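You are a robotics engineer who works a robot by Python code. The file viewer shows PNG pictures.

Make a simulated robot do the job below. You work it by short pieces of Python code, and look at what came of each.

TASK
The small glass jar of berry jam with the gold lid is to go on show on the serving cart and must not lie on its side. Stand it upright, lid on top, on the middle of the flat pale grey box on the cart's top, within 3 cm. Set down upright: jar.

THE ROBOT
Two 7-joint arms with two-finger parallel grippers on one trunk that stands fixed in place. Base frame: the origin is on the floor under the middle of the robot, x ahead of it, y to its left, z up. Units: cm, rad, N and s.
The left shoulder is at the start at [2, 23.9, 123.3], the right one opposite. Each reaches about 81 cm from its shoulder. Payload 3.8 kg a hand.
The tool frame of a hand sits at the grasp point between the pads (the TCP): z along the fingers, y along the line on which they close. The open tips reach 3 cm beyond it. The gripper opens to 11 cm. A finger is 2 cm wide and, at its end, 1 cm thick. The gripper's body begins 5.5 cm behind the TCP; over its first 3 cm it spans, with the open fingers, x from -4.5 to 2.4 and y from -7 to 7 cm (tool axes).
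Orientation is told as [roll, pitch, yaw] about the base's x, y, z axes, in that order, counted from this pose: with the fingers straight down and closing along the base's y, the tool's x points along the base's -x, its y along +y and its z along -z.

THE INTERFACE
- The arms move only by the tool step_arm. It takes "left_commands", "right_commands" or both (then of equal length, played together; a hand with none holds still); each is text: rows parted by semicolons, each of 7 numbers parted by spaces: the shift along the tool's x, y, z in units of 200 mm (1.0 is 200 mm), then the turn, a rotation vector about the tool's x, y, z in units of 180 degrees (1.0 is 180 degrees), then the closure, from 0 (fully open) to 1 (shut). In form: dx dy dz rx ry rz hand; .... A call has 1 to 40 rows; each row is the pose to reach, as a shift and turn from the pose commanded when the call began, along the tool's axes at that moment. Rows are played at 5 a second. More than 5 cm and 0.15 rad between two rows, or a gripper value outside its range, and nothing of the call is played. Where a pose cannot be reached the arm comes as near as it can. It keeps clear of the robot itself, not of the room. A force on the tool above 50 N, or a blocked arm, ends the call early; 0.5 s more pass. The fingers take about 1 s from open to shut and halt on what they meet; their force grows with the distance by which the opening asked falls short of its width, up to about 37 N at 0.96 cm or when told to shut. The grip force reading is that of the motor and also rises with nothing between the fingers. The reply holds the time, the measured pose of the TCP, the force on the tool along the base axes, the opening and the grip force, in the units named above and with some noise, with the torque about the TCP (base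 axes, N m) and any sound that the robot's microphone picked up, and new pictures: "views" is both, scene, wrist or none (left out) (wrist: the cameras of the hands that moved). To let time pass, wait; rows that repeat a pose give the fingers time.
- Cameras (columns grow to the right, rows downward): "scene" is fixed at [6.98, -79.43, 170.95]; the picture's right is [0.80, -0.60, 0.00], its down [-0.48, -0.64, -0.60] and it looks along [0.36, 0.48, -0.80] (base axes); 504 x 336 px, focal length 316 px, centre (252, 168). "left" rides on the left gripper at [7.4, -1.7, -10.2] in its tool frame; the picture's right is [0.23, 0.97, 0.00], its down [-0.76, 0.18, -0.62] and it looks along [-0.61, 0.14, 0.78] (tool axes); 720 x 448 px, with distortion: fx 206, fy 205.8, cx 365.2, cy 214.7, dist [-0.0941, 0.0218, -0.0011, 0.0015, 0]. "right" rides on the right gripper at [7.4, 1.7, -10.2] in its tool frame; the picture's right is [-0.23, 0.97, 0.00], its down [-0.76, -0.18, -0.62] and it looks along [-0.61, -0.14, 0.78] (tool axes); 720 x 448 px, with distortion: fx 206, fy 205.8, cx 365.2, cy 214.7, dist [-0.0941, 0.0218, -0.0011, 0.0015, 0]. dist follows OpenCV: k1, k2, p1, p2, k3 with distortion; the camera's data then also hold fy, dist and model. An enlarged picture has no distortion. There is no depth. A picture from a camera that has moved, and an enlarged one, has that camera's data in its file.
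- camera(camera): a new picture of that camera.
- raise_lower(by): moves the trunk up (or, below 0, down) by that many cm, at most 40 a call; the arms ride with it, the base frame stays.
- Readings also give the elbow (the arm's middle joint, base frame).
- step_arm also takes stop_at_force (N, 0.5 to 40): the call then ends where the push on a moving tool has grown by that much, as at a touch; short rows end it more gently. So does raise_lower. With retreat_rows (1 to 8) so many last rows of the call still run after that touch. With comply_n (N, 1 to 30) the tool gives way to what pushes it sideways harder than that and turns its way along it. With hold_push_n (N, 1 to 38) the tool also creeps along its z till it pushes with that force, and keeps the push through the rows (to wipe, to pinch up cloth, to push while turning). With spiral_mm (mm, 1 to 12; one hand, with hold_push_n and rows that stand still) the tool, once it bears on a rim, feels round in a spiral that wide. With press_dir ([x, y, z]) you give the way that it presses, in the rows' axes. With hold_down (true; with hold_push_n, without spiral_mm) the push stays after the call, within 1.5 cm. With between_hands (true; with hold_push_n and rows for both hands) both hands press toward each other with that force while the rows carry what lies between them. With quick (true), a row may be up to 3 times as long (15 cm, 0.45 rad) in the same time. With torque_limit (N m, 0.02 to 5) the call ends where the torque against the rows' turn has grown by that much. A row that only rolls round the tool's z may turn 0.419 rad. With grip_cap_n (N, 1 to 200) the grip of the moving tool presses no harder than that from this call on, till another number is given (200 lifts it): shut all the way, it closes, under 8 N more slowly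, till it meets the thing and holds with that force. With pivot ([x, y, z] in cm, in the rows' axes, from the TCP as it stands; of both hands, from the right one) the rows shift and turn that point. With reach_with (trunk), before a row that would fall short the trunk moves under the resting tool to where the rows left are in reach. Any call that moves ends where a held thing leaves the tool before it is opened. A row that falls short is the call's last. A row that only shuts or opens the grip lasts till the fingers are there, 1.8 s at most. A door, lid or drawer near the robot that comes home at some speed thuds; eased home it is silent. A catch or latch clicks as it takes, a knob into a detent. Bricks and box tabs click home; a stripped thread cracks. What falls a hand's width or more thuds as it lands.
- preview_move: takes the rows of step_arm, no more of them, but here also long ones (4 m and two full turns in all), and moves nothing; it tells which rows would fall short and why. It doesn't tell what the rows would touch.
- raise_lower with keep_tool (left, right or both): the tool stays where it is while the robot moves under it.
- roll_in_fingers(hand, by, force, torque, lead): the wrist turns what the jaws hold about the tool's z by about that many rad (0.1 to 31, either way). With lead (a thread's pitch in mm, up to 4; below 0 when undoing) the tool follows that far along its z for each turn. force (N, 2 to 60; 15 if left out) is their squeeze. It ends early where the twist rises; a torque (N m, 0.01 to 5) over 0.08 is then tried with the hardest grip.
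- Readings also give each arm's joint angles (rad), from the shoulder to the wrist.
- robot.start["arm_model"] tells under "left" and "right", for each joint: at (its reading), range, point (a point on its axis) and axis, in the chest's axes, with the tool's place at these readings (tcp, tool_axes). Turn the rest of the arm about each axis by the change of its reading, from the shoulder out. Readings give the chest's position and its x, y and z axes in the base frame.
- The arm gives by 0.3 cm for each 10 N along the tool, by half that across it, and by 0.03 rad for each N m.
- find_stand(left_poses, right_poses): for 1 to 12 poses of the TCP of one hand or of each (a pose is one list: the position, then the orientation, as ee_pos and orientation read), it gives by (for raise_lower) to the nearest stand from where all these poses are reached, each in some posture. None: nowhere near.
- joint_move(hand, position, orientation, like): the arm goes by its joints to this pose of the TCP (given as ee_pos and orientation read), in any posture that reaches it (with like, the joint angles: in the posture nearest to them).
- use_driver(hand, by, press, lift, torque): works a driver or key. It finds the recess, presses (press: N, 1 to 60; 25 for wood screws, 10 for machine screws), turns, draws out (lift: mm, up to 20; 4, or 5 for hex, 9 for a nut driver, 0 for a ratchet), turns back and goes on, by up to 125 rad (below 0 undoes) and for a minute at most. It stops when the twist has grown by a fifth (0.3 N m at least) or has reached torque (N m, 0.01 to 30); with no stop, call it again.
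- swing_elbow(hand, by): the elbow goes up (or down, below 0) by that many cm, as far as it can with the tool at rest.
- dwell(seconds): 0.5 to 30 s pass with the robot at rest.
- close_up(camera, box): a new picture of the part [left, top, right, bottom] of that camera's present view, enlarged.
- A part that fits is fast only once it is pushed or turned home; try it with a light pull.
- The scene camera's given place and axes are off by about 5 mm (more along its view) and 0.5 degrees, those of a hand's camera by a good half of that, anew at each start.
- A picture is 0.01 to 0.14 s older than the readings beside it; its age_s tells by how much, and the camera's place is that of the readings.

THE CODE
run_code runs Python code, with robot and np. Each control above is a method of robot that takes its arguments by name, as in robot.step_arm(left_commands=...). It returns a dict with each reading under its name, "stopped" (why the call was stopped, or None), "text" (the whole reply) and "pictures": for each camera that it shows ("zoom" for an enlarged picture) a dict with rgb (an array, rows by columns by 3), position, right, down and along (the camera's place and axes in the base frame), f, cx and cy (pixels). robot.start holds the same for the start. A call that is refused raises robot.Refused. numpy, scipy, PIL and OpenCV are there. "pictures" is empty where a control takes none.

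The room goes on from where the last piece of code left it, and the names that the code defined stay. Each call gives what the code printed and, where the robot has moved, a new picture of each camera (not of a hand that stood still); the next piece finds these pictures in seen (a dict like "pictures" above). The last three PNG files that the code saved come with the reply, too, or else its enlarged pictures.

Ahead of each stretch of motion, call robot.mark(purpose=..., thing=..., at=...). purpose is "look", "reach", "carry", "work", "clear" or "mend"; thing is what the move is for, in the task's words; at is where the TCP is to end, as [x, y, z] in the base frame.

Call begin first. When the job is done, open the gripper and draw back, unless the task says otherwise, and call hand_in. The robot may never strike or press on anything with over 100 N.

Request:
begin()

```text
The code runs in /workdir/runs/start0.
clock: 0.0
left_ee_pos: [42.17, -1.27, 122.23]
left_orientation: [0.0, 0.001, 0.0]
left_ft_force: [0.5, -0.2, 0.0]
left_wrist_torque: [0.0, -0.03, -0.03]
left_finger_gap: 11.01
left_gripper_force: 0.0
left_joint angles: [1.691, 0.103, -1.154, 1.435, 1.639, -2.011, 1.374]
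left_elbow: [33.85, 24.59, 128.37]
right_ee_pos: [32.55, -38.32, 122.13]
right_orientation: [0.0, 0.001, 0.001]
right_ft_force: [-0.2, 0.4, -0.4]
right_wrist_torque: [-0.01, 0.01, 0.02]
right_finger_gap: 11.02
right_gripper_force: 0.2
right_joint angles: [-0.047, 2.1, 0.305, 2.016, 2.15, -1.546, 0.534]
right_elbow: [5.66, -51.18, 140.13]
trunk travel left (down, up): [-33.0, 24.0]
chest position: [0.05, 0.03, 123.37]
chest axes: [[1.0, 0.0, 0.0], [0.0, 1.0, 0.0], [0.0, 0.0, 1.0]]
at 0 s; pictures: scene, right, left
```

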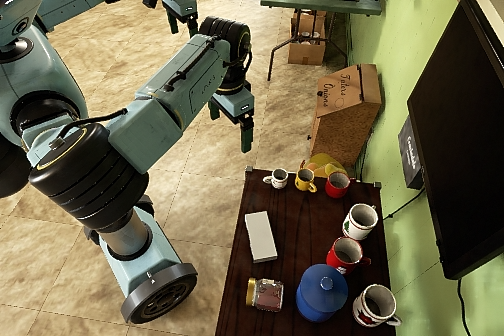

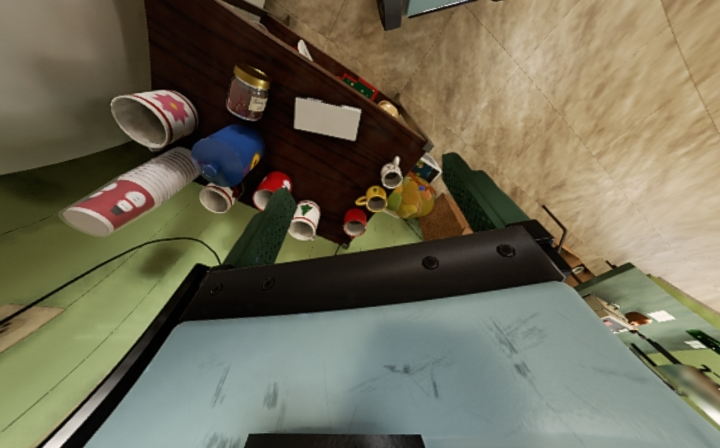

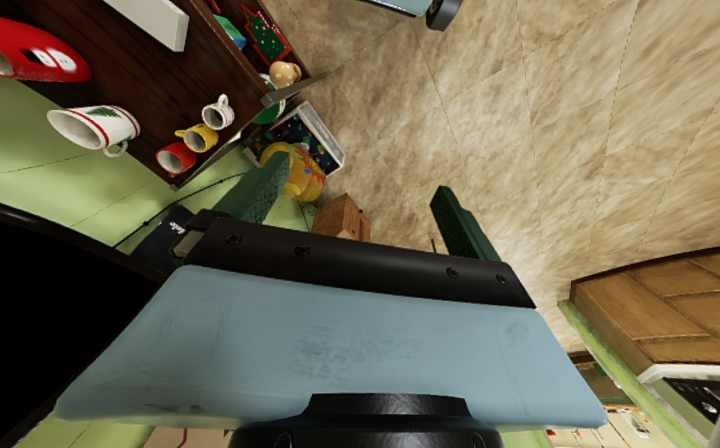

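```python
import json
print({k:(v if k not in('pictures','text') else None) for k,v in robot.start.items()})
for k,p in robot.start['pictures'].items():
    print(k,{a:b for a,b in p.items() if a!='rgb'})
z1=robot.close_up(camera='scene',box=[220,250,340,330])
z2=robot.close_up(camera='scene',box=[210,195,330,275])
z3=robot.close_up(camera='right',box=[200,40,380,152])
for z in (z1,z2,z3):
    print({a:b for a,b in z['pictures']['zoom'].items() if a!='rgb'}, z['pictures']['zoom']['rgb'].shape)
```

```text
{'stopped': None, 'text': None, 'clock': 0.0, 'left_ee_pos': [42.17, -1.27, 122.23], 'left_orientation': [0.0, 0.001, 0.0], 'left_ft_force': [0.5, -0.2, 0.0], 'left_wrist_torque': [0.0, -0.03, -0.03], 'left_finger_gap': 11.01, 'left_gripper_force': 0.0, 'left_joint angles': [1.691, 0.103, -1.154, 1.435, 1.639, -2.011, 1.374], 'left_elbow': [33.85, 24.59, 128.37], 'right_ee_pos': [32.55, -38.32, 122.13], 'right_orientation': [0.0, 0.001, 0.001], 'right_ft_force': [-0.2, 0.4, -0.4], 'right_wrist_torque': [-0.01, 0.01, 0.02], 'right_finger_gap': 11.02, 'right_gripper_force': 0.2, 'right_joint angles': [-0.047, 2.1, 0.305, 2.016, 2.15, -1.546, 0.534], 'right_elbow': [5.66, -51.18, 140.13], 'trunk travel left (down, up)': [-33.0, 24.0], 'chest position': [0.05, 0.03, 123.37], 'chest axes': [[1.0, 0.0, 0.0], [0.0, 1.0, 0.0], [0.0, 0.0, 1.0]], 'pictures': None, 'arm_model': {'left': {'at': [1.69087, 0.10228, -1.15436, 1.43414, 1.63956, -2.0101, 1.37288], 'range': [[-1.15192, 2.96706], [-0.40143, 2.56563], [-2.56563, 2.56563], [0.03491, 2.51327], [-2.86234, 2.86234], [-2.00713, 2.00713], [-3.00197, 3.00197]], 'point': [[2.0, 16.98, 0.0], [2.0, 23.88, 0.0], [11.55, 24.87, 1.15], [33.97, 24.48, 5.06], [38.55, 16.7, 9.29], [42.16, -1.26, 17.9], [42.15, -1.26, 12.4]], 'axis': [[0.0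, -1.0, 0.0], [-0.1198, 0.0, 0.9928], [-0.9876, -0.1021, -0.1191], [0.1505, -0.4024, -0.903], [-0.1783, 0.8874, -0.4252], [-0.9804, -0.1969, 0.0004], [0.0004, -0.0001, 1.0]], 'slides': [False, False, False, False, False, False, False], 'tcp': [42.15, -1.26, -1.1], 'tool_axes': [[-1.0, -0.0003, 0.0004], [-0.0003, 1.0, 0.0001], [-0.0004, 0.0001, -1.0]]}, 'right': {'at': [-0.04765, 2.1005, 0.30543, 2.01586, 2.15077, -1.54654, 0.5332], 'range': [[-1.15192, 2.96706], [-0.40143, 2.56563], [-2.56563, 2.56563], [0.03491, 2.51327], [-2.86234, 2.86234], [-2.00713, 2.00713], [-3.00197, 3.00197]], 'point': [[2.0, -16.98, 0.0], [2.0, -23.88, 0.0], [2.23, -32.23, 4.88], [5.63, -51.25, 16.9], [15.12, -48.52, 18.29], [32.53, -38.23, 17.8], [32.53, -38.22, 12.3]], 'axis': [[0.0, -1.0, 0.0], [-0.9989, 0.0, 0.0476], [0.024, -0.863, 0.5047], [-0.2612, 0.4819, 0.8364], [0.8606, 0.5087, -0.0243], [0.5088, -0.8609, -0.0004], [-0.0001, 0.0003, -1.0]], 'slides': [False, False, False, False, False, False, False], 'tcp': [32.53, -38.22, -1.2], 'tool_axes': [[-1.0, -0.0006, 0.0001], [-0.0006, 1.0, 0.0003], [-0.0001, 0.0003, -1.0]]}}}
scene {'position': array([  6.98, -79.43, 170.95]), 'right': array([ 0.8025, -0.5967,  0.    ]), 'down': array([-0.4787, -0.6438, -0.597 ]), 'along': array([ 0.3562,  0.4791, -0.8022]), 'f': 315.6, 'cx': 252.0, 'cy': 168.0, 'age_s': 0.084}
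right {'position': array([ 25.16, -36.57, 132.4 ]), 'right': array([ 2.265e-01,  9.740e-01, -4.000e-04]), 'down': array([ 0.7617, -0.1769,  0.6233]), 'along': array([ 0.607 , -0.1415, -0.782 ]), 'f': 206.0, 'cx': 365.2, 'cy': 214.7, 'fy': 205.8, 'dist': array([-0.0941,  0.0218, -0.0011,  0.0015,  0.    ]), 'model': 'radial', 'age_s': 0.024}
left {'position': array([ 34.7 ,  -3.05, 132.52]), 'right': array([-2.267e-01,  9.740e-01, -5.000e-04]), 'down': array([0.7616, 0.1775, 0.6233]), 'along': array([ 0.6072,  0.1409, -0.782 ]), 'f': 206.0, 'cx': 365.2, 'cy': 214.7, 'fy': 205.8, 'dist': array([-0.0941,  0.0218, -0.0011,  0.0015,  0.    ]), 'model': 'radial', 'age_s': 0.031}
{'position': array([  6.98, -79.43, 170.95]), 'right': array([ 0.8025, -0.5967,  0.    ]), 'down': array([-0.4787, -0.6438, -0.597 ]), 'along': array([ 0.3562,  0.4791, -0.8022]), 'f': 1325.4, 'cx': 134.4, 'cy': -344.4, 'age_s': 0.084} (336, 504, 3)
{'position': array([  6.98, -79.43, 170.95]), 'right': array([ 0.8025, -0.5967,  0.    ]), 'down': array([-0.4787, -0.6438, -0.597 ]), 'along': array([ 0.3562,  0.4791, -0.8022]), 'f': 1325.4, 'cx': 176.4, 'cy': -113.4, 'age_s': 0.084} (336, 504, 3)
{'position': array([ 25.16, -36.57, 132.4 ]), 'right': array([ 2.265e-01,  9.740e-01, -4.000e-04]), 'down': array([ 0.7617, -0.1769,  0.6233]), 'along': array([ 0.607 , -0.1415, -0.782 ]), 'f': 713.2, 'cx': 650.7, 'cy': 669.0, 'age_s': 0.024} (450, 720, 3)
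at 0 s; pictures: 002_zoom.png, 003_zoom.png, 004_zoom.png
```

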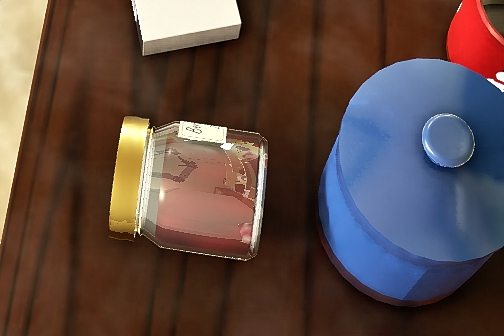

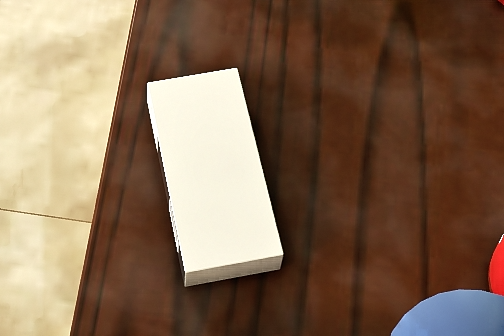

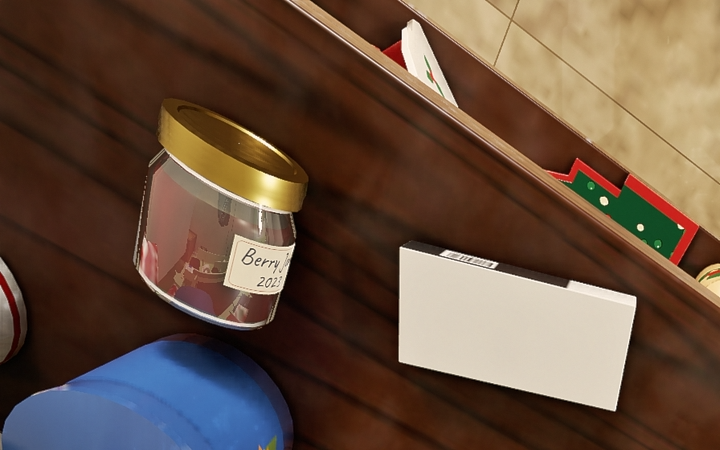

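```python
import cv2
from PIL import Image
def ray(p,u,v):
    if 'dist' in p and p.get('dist') is not None:
        K=np.array([[p['f'],0,p['cx']],[0,p['fy'],p['cy']],[0,0,1.]])
        x,y=cv2.undistortPointsIter(np.array([[[u,v]]],float),K,np.array(p['dist']),None,None,(3,100,1e-9))[0,0]
    else:
        x=(u-p['cx'])/p['f'];y=(v-p['cy'])/p['f']
    d=p['along']+x*p['right']+y*p['down']
    return np.array(p['position'],float),d/np.linalg.norm(d)
def tri(*rs):
    A=np.zeros((3,3));b=np.zeros(3)
    for o,d in rs:
        M=np.eye(3)-np.outer(d,d);A+=M;b+=M@o
    X=np.linalg.solve(A,b)
    return X,[round(float(np.linalg.norm(np.cross(X-o,d))),2) for o,d in rs]
def onz(p,u,v,z):
    o,d=ray(p,u,v);return o+d*(z-o[2])/d[2]
def proj(p,X):
    X=np.atleast_2d(X)-p['position']
    c=np.stack([X@p['right'],X@p['down'],X@p['along']],1)
    if 'dist' in p:
        K=np.array([[p['f'],0,p['cx']],[0,p['fy'],p['cy']],[0,0,1.]])
        return cv2.projectPoints(c,np.zeros(3),np.zeros(3),K,np.array(p['dist']))[0][:,0]
    return np.stack([p['cx']+p['f']*c[:,0]/c[:,2],p['cy']+p['f']*c[:,1]/c[:,2]],1)
np.set_printoptions(precision=2,suppress=True)
Z1,Z2,Z3=[z['pictures']['zoom'] for z in (z1,z2,z3)]
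cs=[]
for a,b in [((184,272),(400,246)),((147,83),(636,296)),((237,68),(616,411)),((284,255),(399,361))]:
    X,e=tri(ray(Z2,*a),ray(Z3,*b));print(X,e);cs.append(X)
cs=np.array(cs);print(cs.mean(0),[np.linalg.norm(cs[i]-cs[(i+1)%4]) for i in range(4)])
z4=robot.close_up(camera='scene',box=[230,156,410,336])
z5=robot.close_up(camera='right',box=[40,20,400,244])
z6=robot.close_up(camera='left',box=[0,0,320,200])
Z4,Z5,Z6=[z['pictures']['zoom'] for z in (z4,z5,z6)]
```

```text
[ 27.9  -53.12  81.54] [0.62, 0.62]
[ 34.17 -39.66  81.6 ] [0.35, 0.35]
[ 40.61 -42.76  81.87] [0.6, 0.6]
[ 34.19 -56.23  81.5 ] [0.56, 0.56]
[ 34.22 -47.94  81.63] [np.float64(14.855124383316708), np.float64(7.152531670140411), np.float64(14.925075073706674), np.float64(7.017292916313986)]
at 0 s; pictures: 005_zoom.png, 006_zoom.png, 007_zoom.png
```

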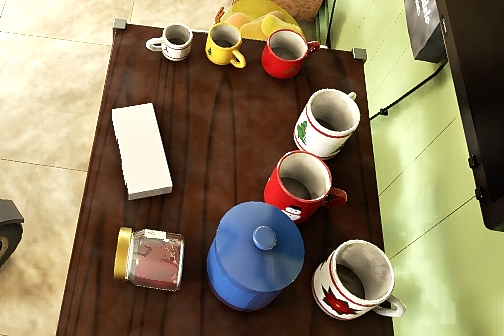

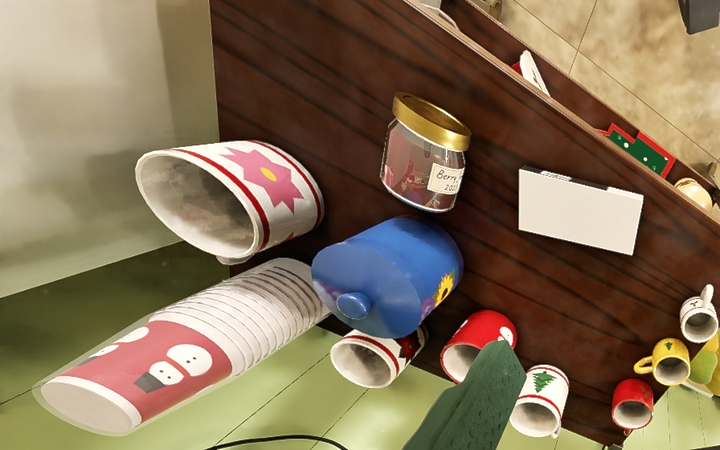

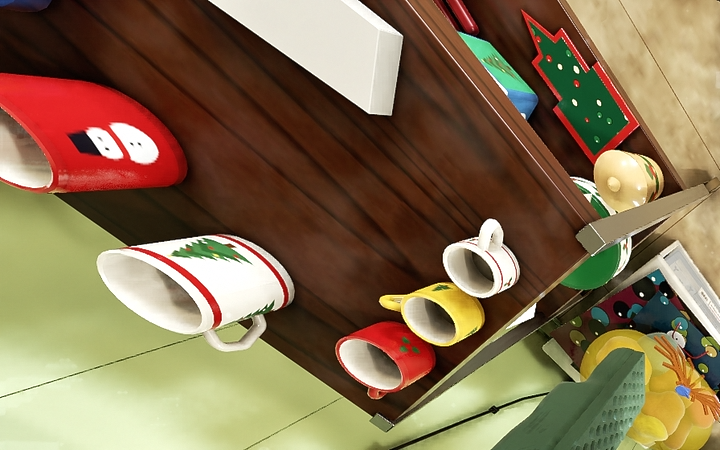

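```python
for a,b,c in [((147,83),(636,296),(380,31)),((237,68),(616,411),(369,114))]:
    print(tri(ray(Z2,*a),ray(Z3,*b),ray(Z6,*c)), tri(ray(Z3,*b),ray(Z6,*c)),tri(ray(Z2,*a),ray(Z6,*c)))
z7=robot.close_up(camera='scene',box=[225,265,309,321])
z8=robot.close_up(camera='right',box=[190,55,310,130])
z9=robot.close_up(camera='left',box=[90,0,210,75])
Z7,Z8,Z9=[z['pictures']['zoom'] for z in (z7,z8,z9)]
for i,Z in enumerate((Z7,Z8,Z9)):
    im=Image.fromarray(Z['rgb']);im.resize((im.width*2,im.height*2),Image.LANCZOS).save(f'a{i}.png')
```

```text
(array([ 34.61, -39.58,  81.01]), [0.65, 0.2, 0.59]) (array([ 34.95, -39.87,  80.6 ]), [0.26, 0.26]) (array([ 34.6 , -39.45,  81.01]), [0.61, 0.61])
(array([ 41.02, -42.64,  81.16]), [0.77, 0.5, 0.32]) (array([ 41.48, -42.94,  80.8 ]), [0.1, 0.1]) (array([ 40.83, -42.48,  81.05]), [0.53, 0.53])
at 0 s; pictures: a0.png, a1.png, a2.png
```

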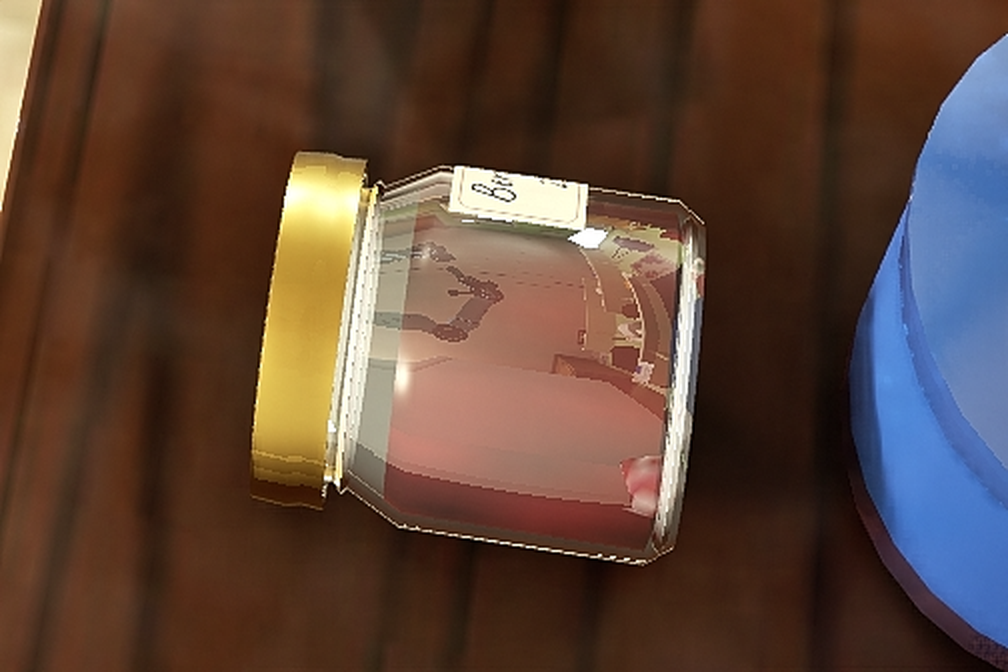

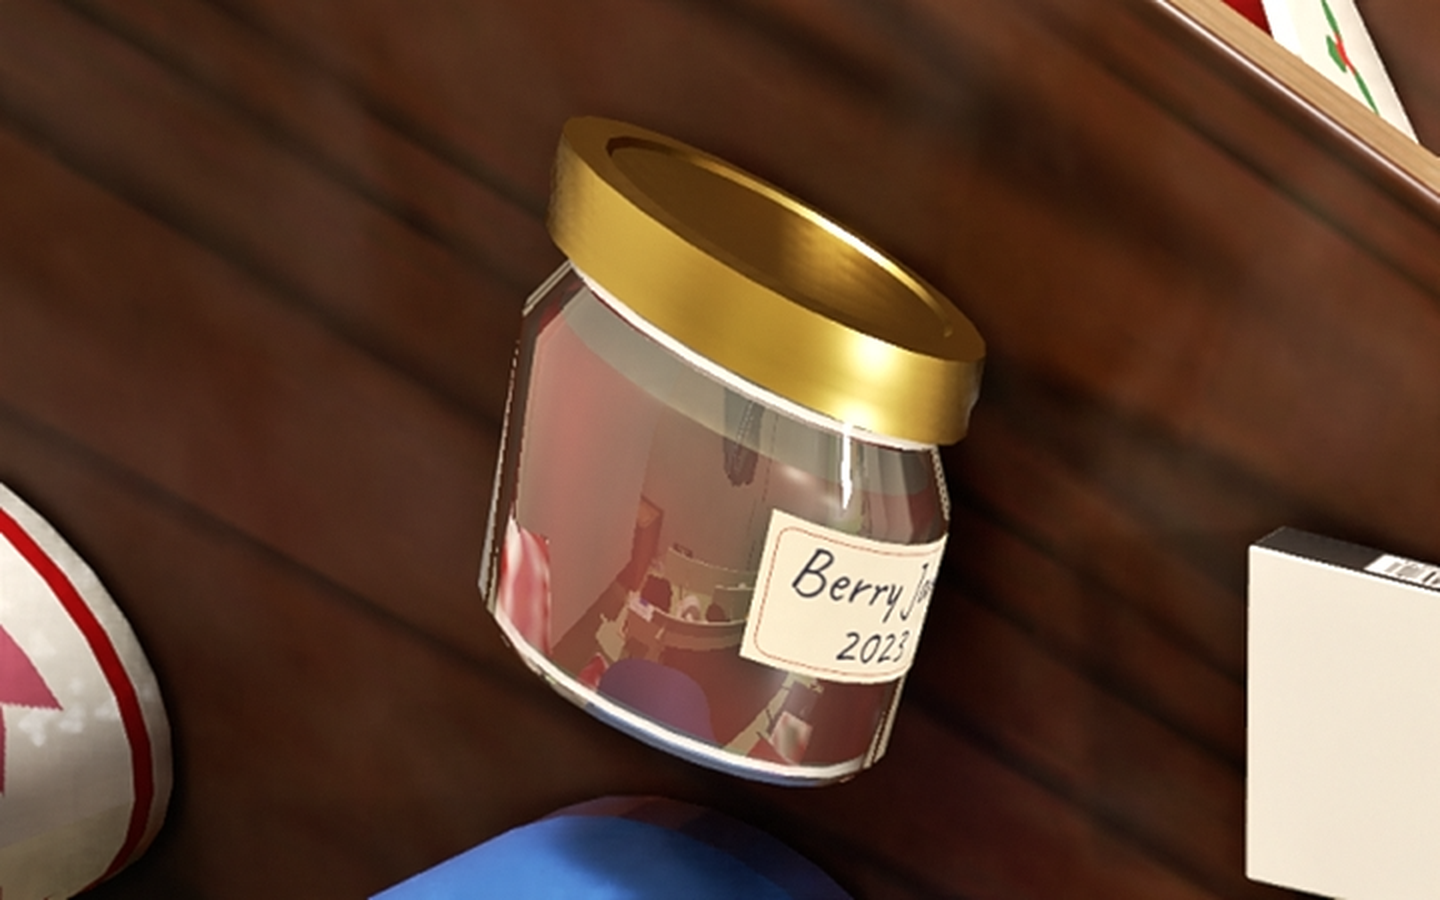

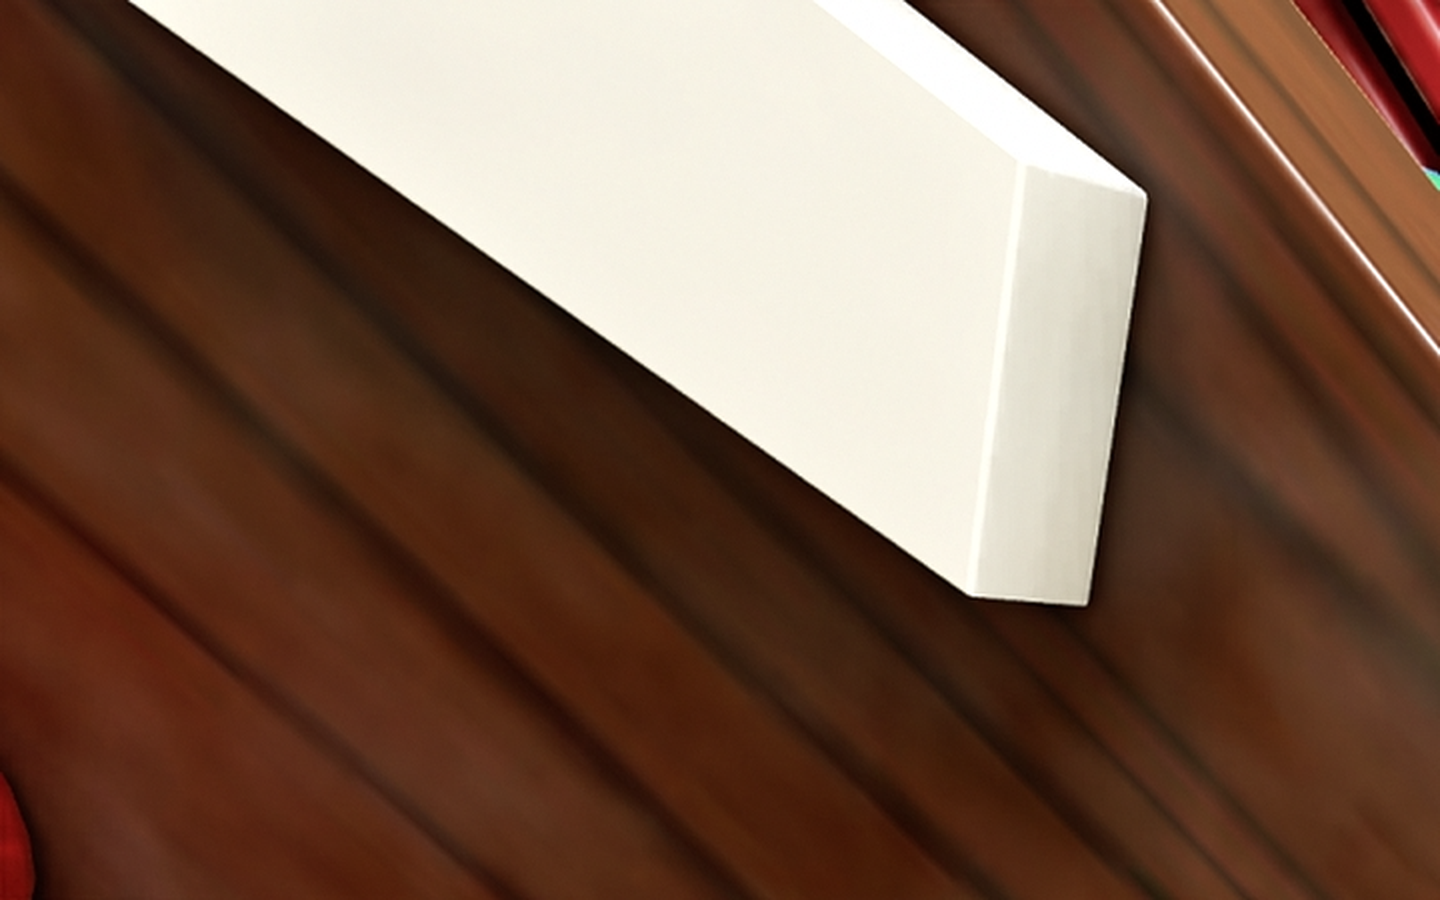

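```python
from scipy.optimize import least_squares
from scipy.spatial.transform import Rotation as Rot, Slerp
def adj(p,c):
    q={k:v for k,v in p.items()};R=Rot.from_rotvec(c[3:]).as_matrix()
    q['position']=p['position']+c[:3]
    for k in('right','down','along'):q[k]=R@p[k]
    return q
def boxpts(b):
    x,y,z,yaw,L,W,H=b
    u=np.array([np.cos(yaw),np.sin(yaw),0]);v=np.array([u[1],-u[0],0]);c=np.array([x,y,z])
    T=[c-u*L/2-v*W/2,c+u*L/2-v*W/2,c+u*L/2+v*W/2,c-u*L/2+v*W/2]
    return np.array(T+[t-[0,0,H] for t in T])
bobs=[(0,Z2,0,(184,272)),(0,Z2,1,(147,83)),(0,Z2,2,(237,68)),(0,Z2,3,(284,255)),(0,Z2,4,(185,287)),(0,Z2,7,(282,268)),
(1,Z3,0,(400,246)),(1,Z3,1,(636,296)),(1,Z3,2,(616,411)),(1,Z3,3,(399,361)),(1,Z8,4,(1284/2,527/2)),(1,Z8,0,(1249/2,546/2)),(1,Z8,3,(1247/2,878/2)),
(2,Z9,1,(1022/2,162/2)),(2,Z9,2,(972/2,597/2)),(2,Z9,5,(1147/2,192/2)),(2,Z9,6,(1087/2,606/2))]
pobs=[[(0,Z7,(449/2,210/2)),(1,Z8,(772/2,510/2))],[(0,Z7,(583/2,228/2)),(1,Z8,(739/2,655/2))],
[(0,Z1,(448,140)),(1,Z5,(350,306))],[(0,Z4,(120,23)),(2,Z6,(590,238))],[(0,Z4,(359,53)),(2,Z6,(381,423))],
[(0,Z4,(177,35)),(2,Z6,(471,270)),(1,Z5,(699,326))],[(0,Z4,(287,45)),(2,Z6,(368,364)),(1,Z5,(632,414))],[(0,Z4,(333,110)),(2,Z6,(152,290)),(1,Z5,(535,417))]]
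P0=[tri(*[ray(p,*uv) for _,p,uv in o])[0] for o in pobs]
def res(x):
    C=x[:18].reshape(3,6);B=boxpts(x[18:25]);P=x[25:].reshape(-1,3);r=[]
    for i,(sp,sr) in enumerate([(.55,.0087),(.3,.005),(.3,.005)]):r+=list(C[i,:3]/sp)+list(C[i,3:]/sr)
    for c,p,k,uv in bobs:r+=list((proj(adj(p,C[c]),B[k])[0]-uv)/1.0)
    for j,o in enumerate(pobs):
        for c,p,uv in o:r+=list((proj(adj(p,C[c]),P[j])[0]-uv)/(1 if j<2 else 2))
    return np.array(r)
s=least_squares(res,np.r_[np.zeros(18),34.2,-48,81,1.13,15,7,2.5,np.ravel(P0)],loss='soft_l1')
C=s.x[:18].reshape(3,6);print(C[:,:3],np.degrees(C[:,3:]));BOX=s.x[18:25];print(BOX);print(s.x[25:].reshape(-1,3));print(res(s.x))
print(np.sqrt(np.diag(np.linalg.inv(s.jac.T@s.jac)))[18:25])
S7=adj(Z7,C[0]);R8=adj(Z8,C[1])
# jar body from silhouettes
sil=[(S7,(447,166)),(S7,(680,201)),(S7,(402,527)),(S7,(645,565)),(R8,(524,308)),(R8,(477,585)),(R8,(949,525)),(R8,(885,760))]
def rj(x):
    c=np.array([26,x[0],x[1]]);a=np.array([np.cos(x[2])*np.cos(x[3]),np.sin(x[2])*np.cos(x[3]),np.sin(x[3])]);r=[]
    for p,uv in sil:
        o,d=ray(p,uv[0]/2,uv[1]/2);n=np.cross(a,d);n/=np.linalg.norm(n);r.append(abs((o-c)@n)-x[4])
    return r
j=least_squares(rj,[-62,82,2.4,0,3.7]);print(j.x,np.degrees(j.x[2:4]),j.fun)
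x=j.x;c=np.array([26,x[0],x[1]]);a=np.array([np.cos(x[2])*np.cos(x[3]),np.sin(x[2])*np.cos(x[3]),np.sin(x[3])])
for nm,p,uv in [('lidtop',S7,(296,153)),('lidtop',S7,(251,497)),('lidbot',S7,(367,160)),('lidbot',S7,(323,508)),('sh',S7,(447,166)),('sh',S7,(402,527)),('heel',S7,(680,201)),('heel',S7,(645,565)),('bot',S7,(705,222)),('bot',S7,(673,550)),('sh',R8,(524,308)),('heel',R8,(477,585)),('lidtop',R8,(565,125)),('lidtop',R8,(985,350))]:
    o,d=ray(p,uv[0]/2,uv[1]/2);X,e=tri((o,d),(c,a));print(nm,round((X-c)@a,2),2*e[0])
```

```text
[[ 0.29 -0.22 -0.28]
 [ 0.02 -0.01 -0.11]
 [-0.1   0.07  0.22]] [[-0.14 -0.43 -0.14]
 [ 0.    0.11 -0.06]
 [-0.08 -0.06 -0.03]]
[ 34.89 -48.23  81.     1.12  15.08   7.01   2.73]
[[ 25.5  -60.96  85.27]
 [ 27.61 -63.05  85.35]
 [ 35.34 -72.29  95.2 ]
 [ 47.85 -24.51  78.76]
 [ 80.13 -56.91  78.85]
 [ 52.89 -35.65  83.17]
 [ 66.49 -49.57  84.55]
 [ 60.27 -63.89  88.42]]
[ 0.53 -0.41 -0.52 -0.28 -0.86 -0.28  0.07 -0.03 -0.36  0.01  0.37 -0.21
 -0.35  0.25  0.72 -0.27 -0.22 -0.11  1.68  0.72  0.04 -0.23  0.03 -0.42
 -0.11 -0.64  0.17 -0.25 -0.86  0.7  -0.39  0.46 -0.15  8.58 -0.4  -0.8
  0.1   0.56 -0.45 -0.51  0.41 -0.5   0.69 -0.07  0.66 -1.83 -0.31  0.17
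 -0.24  0.53  0.02  0.21  0.05 -0.02  0.   -0.04 -0.04  0.02 -0.    0.04
 -0.2   0.14  0.06  0.49 -0.51  0.28 -0.12  0.28  0.15 -0.19  0.03 -0.19
  0.18  0.18 -0.19  0.21  0.33 -0.4  -0.04  0.03  0.01  0.02 -0.02  0.03
 -0.9   0.42 -0.    0.53 -0.47  0.11]
[0.31 0.34 0.61 0.   0.15 0.07 0.06]
[-64.28  81.92   2.35  -0.02   3.83] [134.74  -0.89] [-0.01 -0.02 -0.01 -0.02  0.    0.03 -0.    0.03]
lidtop 6.36 3.62
lidtop 6.31 3.7
lidbot 4.72 3.7
lidbot 4.69 3.68
sh 2.89 3.82
sh 2.9 3.82
heel -2.46 3.8
heel -2.5 3.82
bot -3.07 3.44
bot -3.08 3.42
sh 2.97 3.84
heel -2.59 3.86
lidtop 6.33 3.68
lidtop 6.35 3.62
at 0 s; pictures: none, as the robot has not moved
```

```python
R5=adj(Z5,C[1]);S4=adj(Z4,C[0])
print('big mug base near edge',onz(R5,324,200,78.2),'rim',onz(R5,195,205,90),'cups base',onz(R5,300,290,78.2))
print('red mug rim',onz(S4,304,176,88.4),'cart edge',onz(S4,57,335,78.2),onz(S4,112,40,78.2))
print('canister lid',onz(S4,213,248,93),onz(S4,304,248,93))
UP=np.array([0,0,1.])
R0=np.array([[-1,0,0],[0,1,0],[0,0,-1.]])
def Rof(o):return Rot.from_euler('xyz',o).as_matrix()@R0
def ori(R):return Rot.from_matrix(R@R0.T).as_euler('xyz')
def rows(p0,Rc,poses):
    out=[]
    for p,R,g in poses:
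        d=Rc.T@(np.array(p)-p0)/20;r=Rot.from_matrix(Rc.T@R).as_rotvec()/np.pi
        out.append(' '.join(f'{v:.5f}' for v in [*d,*r,g]))
    return '; '.join(out)
def Rpick(yaw,th):
    a=np.array([np.cos(yaw),np.sin(yaw),0]);z=-a*np.sin(th)-UP*np.cos(th);x=a*np.cos(th)-UP*np.sin(th)
    return np.stack([x,np.cross(z,x),z],1)
def Rplace(psi,th):
    h=np.array([np.cos(psi),np.sin(psi),0]);z=h*np.cos(th)-UP*np.sin(th);x=UP*np.cos(th)+h*np.sin(th)
    return np.stack([x,np.cross(z,x),z],1)
def sl(Ra,Rb,t):return Ra@Rot.from_rotvec(Rot.from_matrix(Ra.T@Rb).as_rotvec()*t).as_matrix()
p0=np.array(robot.start['right_ee_pos']);Rs=Rof(robot.start['right_orientation'])
jb=c-3.08*a;jyaw=x[2]
th=np.radians(27);Rg=Rpick(jyaw,th);G=jb+4.2*a-1.0*Rg[:,2]
print(G,ori(Rg))
for psi in (0,20,40,60):
    Rp=Rplace(np.radians(psi),th);P=np.array([BOX[0],BOX[1],BOX[2]+4.2])-Rp[:,2]
    pre=G-10*Rg[:,2]
    poses=[(p0+(pre-p0)*t,sl(Rs,Rg,t),0) for t in np.linspace(0,1,9)[1:]]+[(G,Rg,0),(G+[0,0,6],Rg,0)]
    poses+=[((G+[0,0,8])*(1-t)+(P+[0,0,6])*t,sl(Rg,Rp,t),0) for t in np.linspace(0,1,21)[1:]]+[(P,Rp,0),(P-12*Rp[:,2],Rp,0)]
    print(psi,np.degrees(Rot.from_matrix(Rg.T@Rp).magnitude()),robot.preview_move(right_commands=rows(p0,Rs,poses))['text'])
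```

```text
big mug base near edge [ 26.05 -81.06  78.2 ] rim [ 23.21 -84.78  90.  ] cups base [ 35.84 -94.11  78.2 ]
red mug rim [ 48.86 -68.75  88.4 ] cart edge [  8.78 -62.83  78.2 ] [ 44.69 -26.53  78.2 ]
canister lid [ 29.97 -69.06  93.  ] [ 39.34 -76.04  93.  ]
[ 24.89 -63.17  82.8 ] [ 0.   -0.47 -0.79]
0 148.42067486539992 every row is in reach
20 135.17091822054977 every row is in reach
40 122.77053401554761 every row is in reach
60 111.61452438728489 every row is in reach
at 0 s; pictures: scene
```

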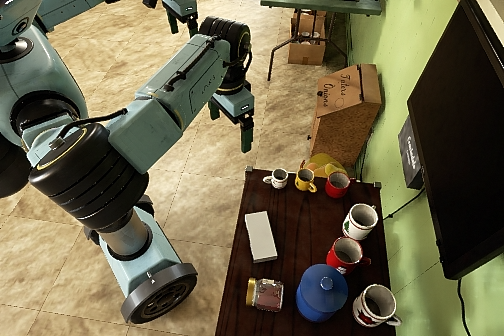

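```python
M=robot.start['arm_model']['right'];q0=np.array(M['at']);rng=np.array(M['range']);ch=np.array(robot.start['chest position'])
def fk(q):
    R=np.eye(3);t=np.zeros(3);pts=[]
    for i in range(7):
        pt=np.array(M['point'][i]);ax=np.array(M['axis'][i]);ax/=np.linalg.norm(ax)
        pts.append(R@pt+t+ch)
        Ri=Rot.from_rotvec(ax*(q[i]-q0[i])).as_matrix();t=R@(pt-Ri@pt)+t;R=R@Ri
    return R@np.array(M['tcp'])+t+ch,R@np.array(M['tool_axes']).T,np.array(pts)
def ik(p,R,q):
    def f(x):
        P,Q,_=fk(x);return np.r_[P-p,30*Rot.from_matrix(Q@R.T).as_rotvec(),0.3*(x-q)]
    s=least_squares(f,np.clip(q,rng[:,0]+1e-3,rng[:,1]-1e-3),bounds=(rng[:,0],rng[:,1]));return s.x,np.linalg.norm(s.fun[:6])
for psi in (25,45,60):
    Rp=Rplace(np.radians(psi),th);P=np.array([BOX[0],BOX[1],BOX[2]+4.2])-Rp[:,2]
    poses=[(p0+(pre-p0)*t,sl(Rs,Rg,t),0) for t in np.linspace(0,1,9)[1:]]+[(G,Rg,0),(G+[0,0,6],Rg,0)]
    poses+=[((G+[0,0,8])*(1-t)+(P+[0,0,6])*t,sl(Rg,Rp,t),0) for t in np.linspace(0,1,11)[1:]]+[(P,Rp,0),(P-12*Rp[:,2],Rp,0)]
    q=q0.copy();print(psi)
    for i,(p,R,g) in enumerate(poses):
        q,e=ik(p,R,q);_,_,pts=fk(q)
        if i in(7,8,11,13,15,17,19,20,21):print(i,q,round(e,2),'elbow',pts[3],'wrist',pts[5],'cam',p+R@[7.4,1.7,-10.2])
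```

```text
25
7 [ 0.66  1.97 -1.52  2.1   0.69 -0.58  1.6 ] 0.01 elbow [ -3.92 -54.68 131.25] wrist [ 15.63 -53.82 108.64] cam [ 15.   -50.77  97.44]
8 [ 0.64  1.69 -1.59  1.76  0.59 -0.48  1.68] 0.0 elbow [  1.47 -56.21 124.06] wrist [ 18.83 -57.04  99.73] cam [ 18.2  -54.    88.53]
11 [ 0.67  1.86 -1.4   1.85  1.44 -0.52  1.29] 0.0 elbow [ -1.51 -55.58 128.69] wrist [ 20.71 -58.56 108.91] cam [ 22.18 -51.96  99.46]
13 [ 0.79  1.83 -1.48  1.79  1.96 -0.51  1.19] 0.0 elbow [ -1.57 -55.78 127.31] wrist [ 21.28 -59.98 108.48] cam [ 25.52 -51.36 101.94]
15 [ 0.95  1.8  -1.65  1.75  2.45 -0.48  1.1 ] 0.0 elbow [ -1.71 -55.91 125.75] wrist [ 20.8  -60.39 106.58] cam [ 27.91 -51.73 103.48]
17 [ 1.37  1.8  -2.07  1.76  2.86 -0.43  1.05] 0.01 elbow [ -2.87 -55.84 122.91] wrist [ 19.75 -59.09 103.63] cam [ 29.24 -52.38 103.8 ]
19 [ 1.98  1.95 -2.57  1.84  2.86 -0.34  1.32] 0.57 elbow [ -6.6  -54.37 116.91] wrist [ 18.59 -55.76 100.88] cam [ 29.61 -52.57 102.87]
20 [ 1.91  1.92 -2.57  1.83  2.86 -0.31  1.31] 5.33 elbow [ -6.21 -54.66 117.84] wrist [ 17.77 -55.72 100.02] cam [ 29.61 -52.57  96.87]
21 [ 1.82  2.18 -2.42  1.77  2.85 -0.6   1.2 ] 0.0 elbow [-13.63 -51.47 117.1 ] wrist [  9.05 -60.28  99.72] cam [ 19.92 -57.09 102.32]
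45
7 [ 0.66  1.97 -1.52  2.1   0.69 -0.58  1.6 ] 0.01 elbow [ -3.92 -54.68 131.25] wrist [ 15.63 -53.82 108.64] cam [ 15.   -50.77  97.44]
8 [ 0.64  1.69 -1.59  1.76  0.59 -0.48  1.68] 0.0 elbow [  1.47 -56.21 124.06] wrist [ 18.83 -57.04  99.73] cam [ 18.2  -54.    88.53]
11 [ 0.68  1.84 -1.38  1.83  1.5  -0.6   1.17] 0.0 elbow [ -1.19 -55.68 128.28] wrist [ 21.6 -58.9 109.2] cam [ 22.17 -52.26  99.68]
13 [ 0.78  1.79 -1.42  1.71  2.   -0.68  1.04] 0.0 elbow [ -0.47 -55.97 126.55] wrist [ 23.2  -61.   108.99] cam [ 25.7  -51.91 102.2 ]
15 [ 0.85  1.73 -1.5   1.62  2.43 -0.73  0.99] 0.0 elbow [  0.51 -56.14 125.  ] wrist [ 23.65 -62.48 107.17] cam [ 28.5  -52.51 103.69]
17 [ 0.98  1.68 -1.7   1.56  2.86 -0.75  0.95] 0.01 elbow [  1.32 -56.21 123.4 ] wrist [ 23.22 -62.59 104.08] cam [ 30.4  -53.46 103.92]
19 [ 1.98  1.81 -2.57  1.64  2.86 -0.73  1.23] 1.57 elbow [ -2.57 -55.54 118.65] wrist [ 21.68 -60.39 101.85] cam [ 31.41 -54.11 102.87]
20 [ 1.89  1.79 -2.57  1.67  2.86 -0.65  1.19] 5.97 elbow [ -2.45 -55.64 119.24] wrist [ 20.55 -59.35 100.5 ] cam [ 31.41 -54.11  96.87]
21 [ 1.99  1.92 -2.57  1.37  2.86 -1.06  1.1 ] 0.28 elbow [ -5.7  -54.67 117.22] wrist [ 14.62 -68.26 100.  ] cam [ 23.85 -61.67 102.32]
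60
7 [ 0.66  1.97 -1.52  2.1   0.69 -0.58  1.6 ] 0.01 elbow [ -3.92 -54.68 131.25] wrist [ 15.63 -53.82 108.64] cam [ 15.   -50.77  97.44]
8 [ 0.64  1.69 -1.59  1.76  0.59 -0.48  1.68] 0.0 elbow [  1.47 -56.21 124.06] wrist [ 18.83 -57.04  99.73] cam [ 18.2  -54.    88.53]
11 [ 0.69  1.83 -1.36  1.81  1.52 -0.65  1.1 ] 0.0 elbow [ -0.92 -55.75 127.97] wrist [ 22.25 -59.03 109.37] cam [ 22.17 -52.44  99.8 ]
13 [ 0.77  1.75 -1.37  1.67  1.98 -0.8   0.97] 0.0 elbow [  0.42 -56.08 125.91] wrist [ 24.69 -61.43 109.29] cam [ 25.87 -52.19 102.34]
15 [ 0.8   1.67 -1.4   1.52  2.37 -0.92  0.94] 0.0 elbow [  2.14 -56.22 123.96] wrist [ 26.04 -63.46 107.51] cam [ 29.02 -52.86 103.79]
17 [ 0.78  1.6  -1.45  1.42  2.74 -1.    0.94] 0.0 elbow [  3.8  -56.15 122.11] wrist [ 26.39 -64.4  104.34] cam [ 31.44 -53.93 103.97]
19 [-0.38  1.42 -0.21  1.36  2.86 -1.07  1.11] 0.01 elbow [  2.73 -55.63 117.25] wrist [ 25.99 -63.67 100.27] cam [ 33.05 -54.81 102.87]
20 [-0.13  1.22 -0.36  1.18  2.66 -1.14  1.12] 0.01 elbow [  3.22 -53.71 110.93] wrist [ 25.97 -63.66  94.28] cam [ 33.05 -54.81  96.87]
21 [-0.32  1.37 -0.25  0.97  2.85 -1.42  0.99] 0.0 elbow [  2.5  -55.29 115.66] wrist [ 20.64 -72.92  99.72] cam [ 27.71 -64.07 102.32]
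at 0 s; pictures: none, as the robot has not moved
```

```python
def ss(t):t=np.clip(t,0,1);return t*t*(3-2*t)
def bez(ps,t):
    ps=[np.array(p,float) for p in ps]
    while len(ps)>1:ps=[ps[i]*(1-t)+ps[i+1]*t for i in range(len(ps)-1)]
    return ps[0]
def chk(p,R,poses):
    m=[0,0]
    for q,Q,g in poses:
        m=[max(m[0],np.linalg.norm(q-p)),max(m[1],Rot.from_matrix(R.T@Q).magnitude())];p,R=q,Q
    return m
cur=[p0,Rs]
def go(poses,**k):
    r=robot.step_arm(right_commands=rows(cur[0],cur[1],poses),**k)
    if r['stopped'] is None:cur[:]=[np.array(poses[-1][0]),poses[-1][1]]
    else:cur[:]=[np.array(r['right_ee_pos']),Rof(r['right_orientation'])]
    print(r['text']);return r
pre=G-9*Rg[:,2]
poses=[(bez([p0,G-24*Rg[:,2],pre],ss(t)),sl(Rs,Rg,ss(t)),0) for t in np.linspace(0,1,17)[1:]]
print(chk(p0,Rs,poses),pre)
pv=robot.preview_move(right_commands=rows(p0,Rs,poses))['text'];print(pv)
if 'every row' in pv:
    robot.mark(purpose='reach',thing='small glass jar of berry jam',at=[round(float(v),1) for v in G])
    r=go(poses)
```

```text
[np.float64(4.011139411622953), 0.08531928161417303] [ 22.02 -60.26  90.82]
every row is in reach
clock: 3.7
left_ee_pos: [42.17, -1.26, 122.23]
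left_orientation: [0.0, 0.001, 0.0]
left_ft_force: [0.0, 0.4, 0.5]
left_wrist_torque: [-0.02, 0.0, 0.01]
left_finger_gap: 11.01
left_gripper_force: 0.1
left_joint angles: [1.691, 0.103, -1.154, 1.435, 1.639, -2.011, 1.374]
left_elbow: [33.85, 24.59, 128.37]
right_ee_pos: [22.19, -60.15, 90.78]
right_orientation: [0.0, -0.47, -0.785]
right_ft_force: [0.1, -0.5, 0.5]
right_wrist_torque: [0.02, 0.01, 0.02]
right_finger_gap: 11.02
right_gripper_force: 0.0
right_joint angles: [0.866, 1.943, -1.662, 2.072, 0.723, -0.63, 1.499]
right_elbow: [-5.15, -54.82, 128.78]
right joints allow a turn about the tool's z of: [2.443, -6.283]
trunk travel left (down, up): [-33.0, 24.0]
chest position: [0.05, 0.03, 123.39]
chest axes: [[1.0, 0.0, 0.0], [0.0, 1.0, 0.0], [0.0, 0.0, 1.0]]
at 4 s; pictures: scene, right
```

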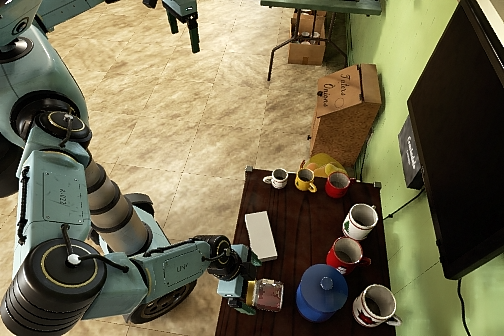

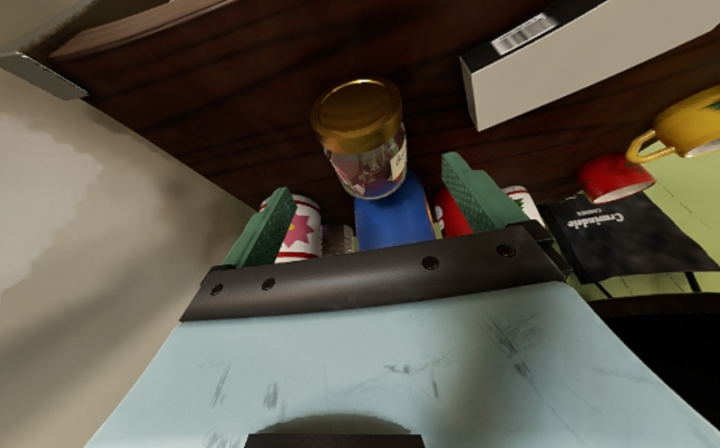

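```python
W1=seen['right']
ZA=robot.close_up(camera='right',box=[270,30,560,211])['pictures']['zoom']
PROF=[(0,3.43),(0.58,3.83),(5.98,3.83),(7.78,3.69),(9.42,3.66)]
def circ(b,a,h,rad):
    u=np.cross(a,[0.3,0.5,0.8]);u/=np.linalg.norm(u);v=np.cross(a,u);t=np.linspace(0,2*np.pi,60)
    return b+a*h+rad*(np.outer(np.cos(t),u)+np.outer(np.sin(t),v))
def overlay(p,b,a,name,box=None,k=2):
    im=cv2.resize(np.ascontiguousarray(p['rgb']),None,fx=k,fy=k,interpolation=cv2.INTER_CUBIC)
    im=(255*(im/255.)**0.7).astype(np.uint8)
    if b is not None:
        for h,rad in PROF:
            for uv in proj(p,circ(b,a,h,rad)):cv2.circle(im,(int(uv[0]*k),int(uv[1]*k)),1,(0,255,0),-1)
    if box is not None:
        for uv in proj(p,boxpts(box)):cv2.circle(im,(int(uv[0]*k),int(uv[1]*k)),3,(0,255,255),-1)
    Image.fromarray(im).save(name)
overlay(ZA,jb,a,'o1.png',BOX);overlay(ZA,None,a,'o2.png')
```

```text
at 4 s; pictures: o1.png, o2.png
```

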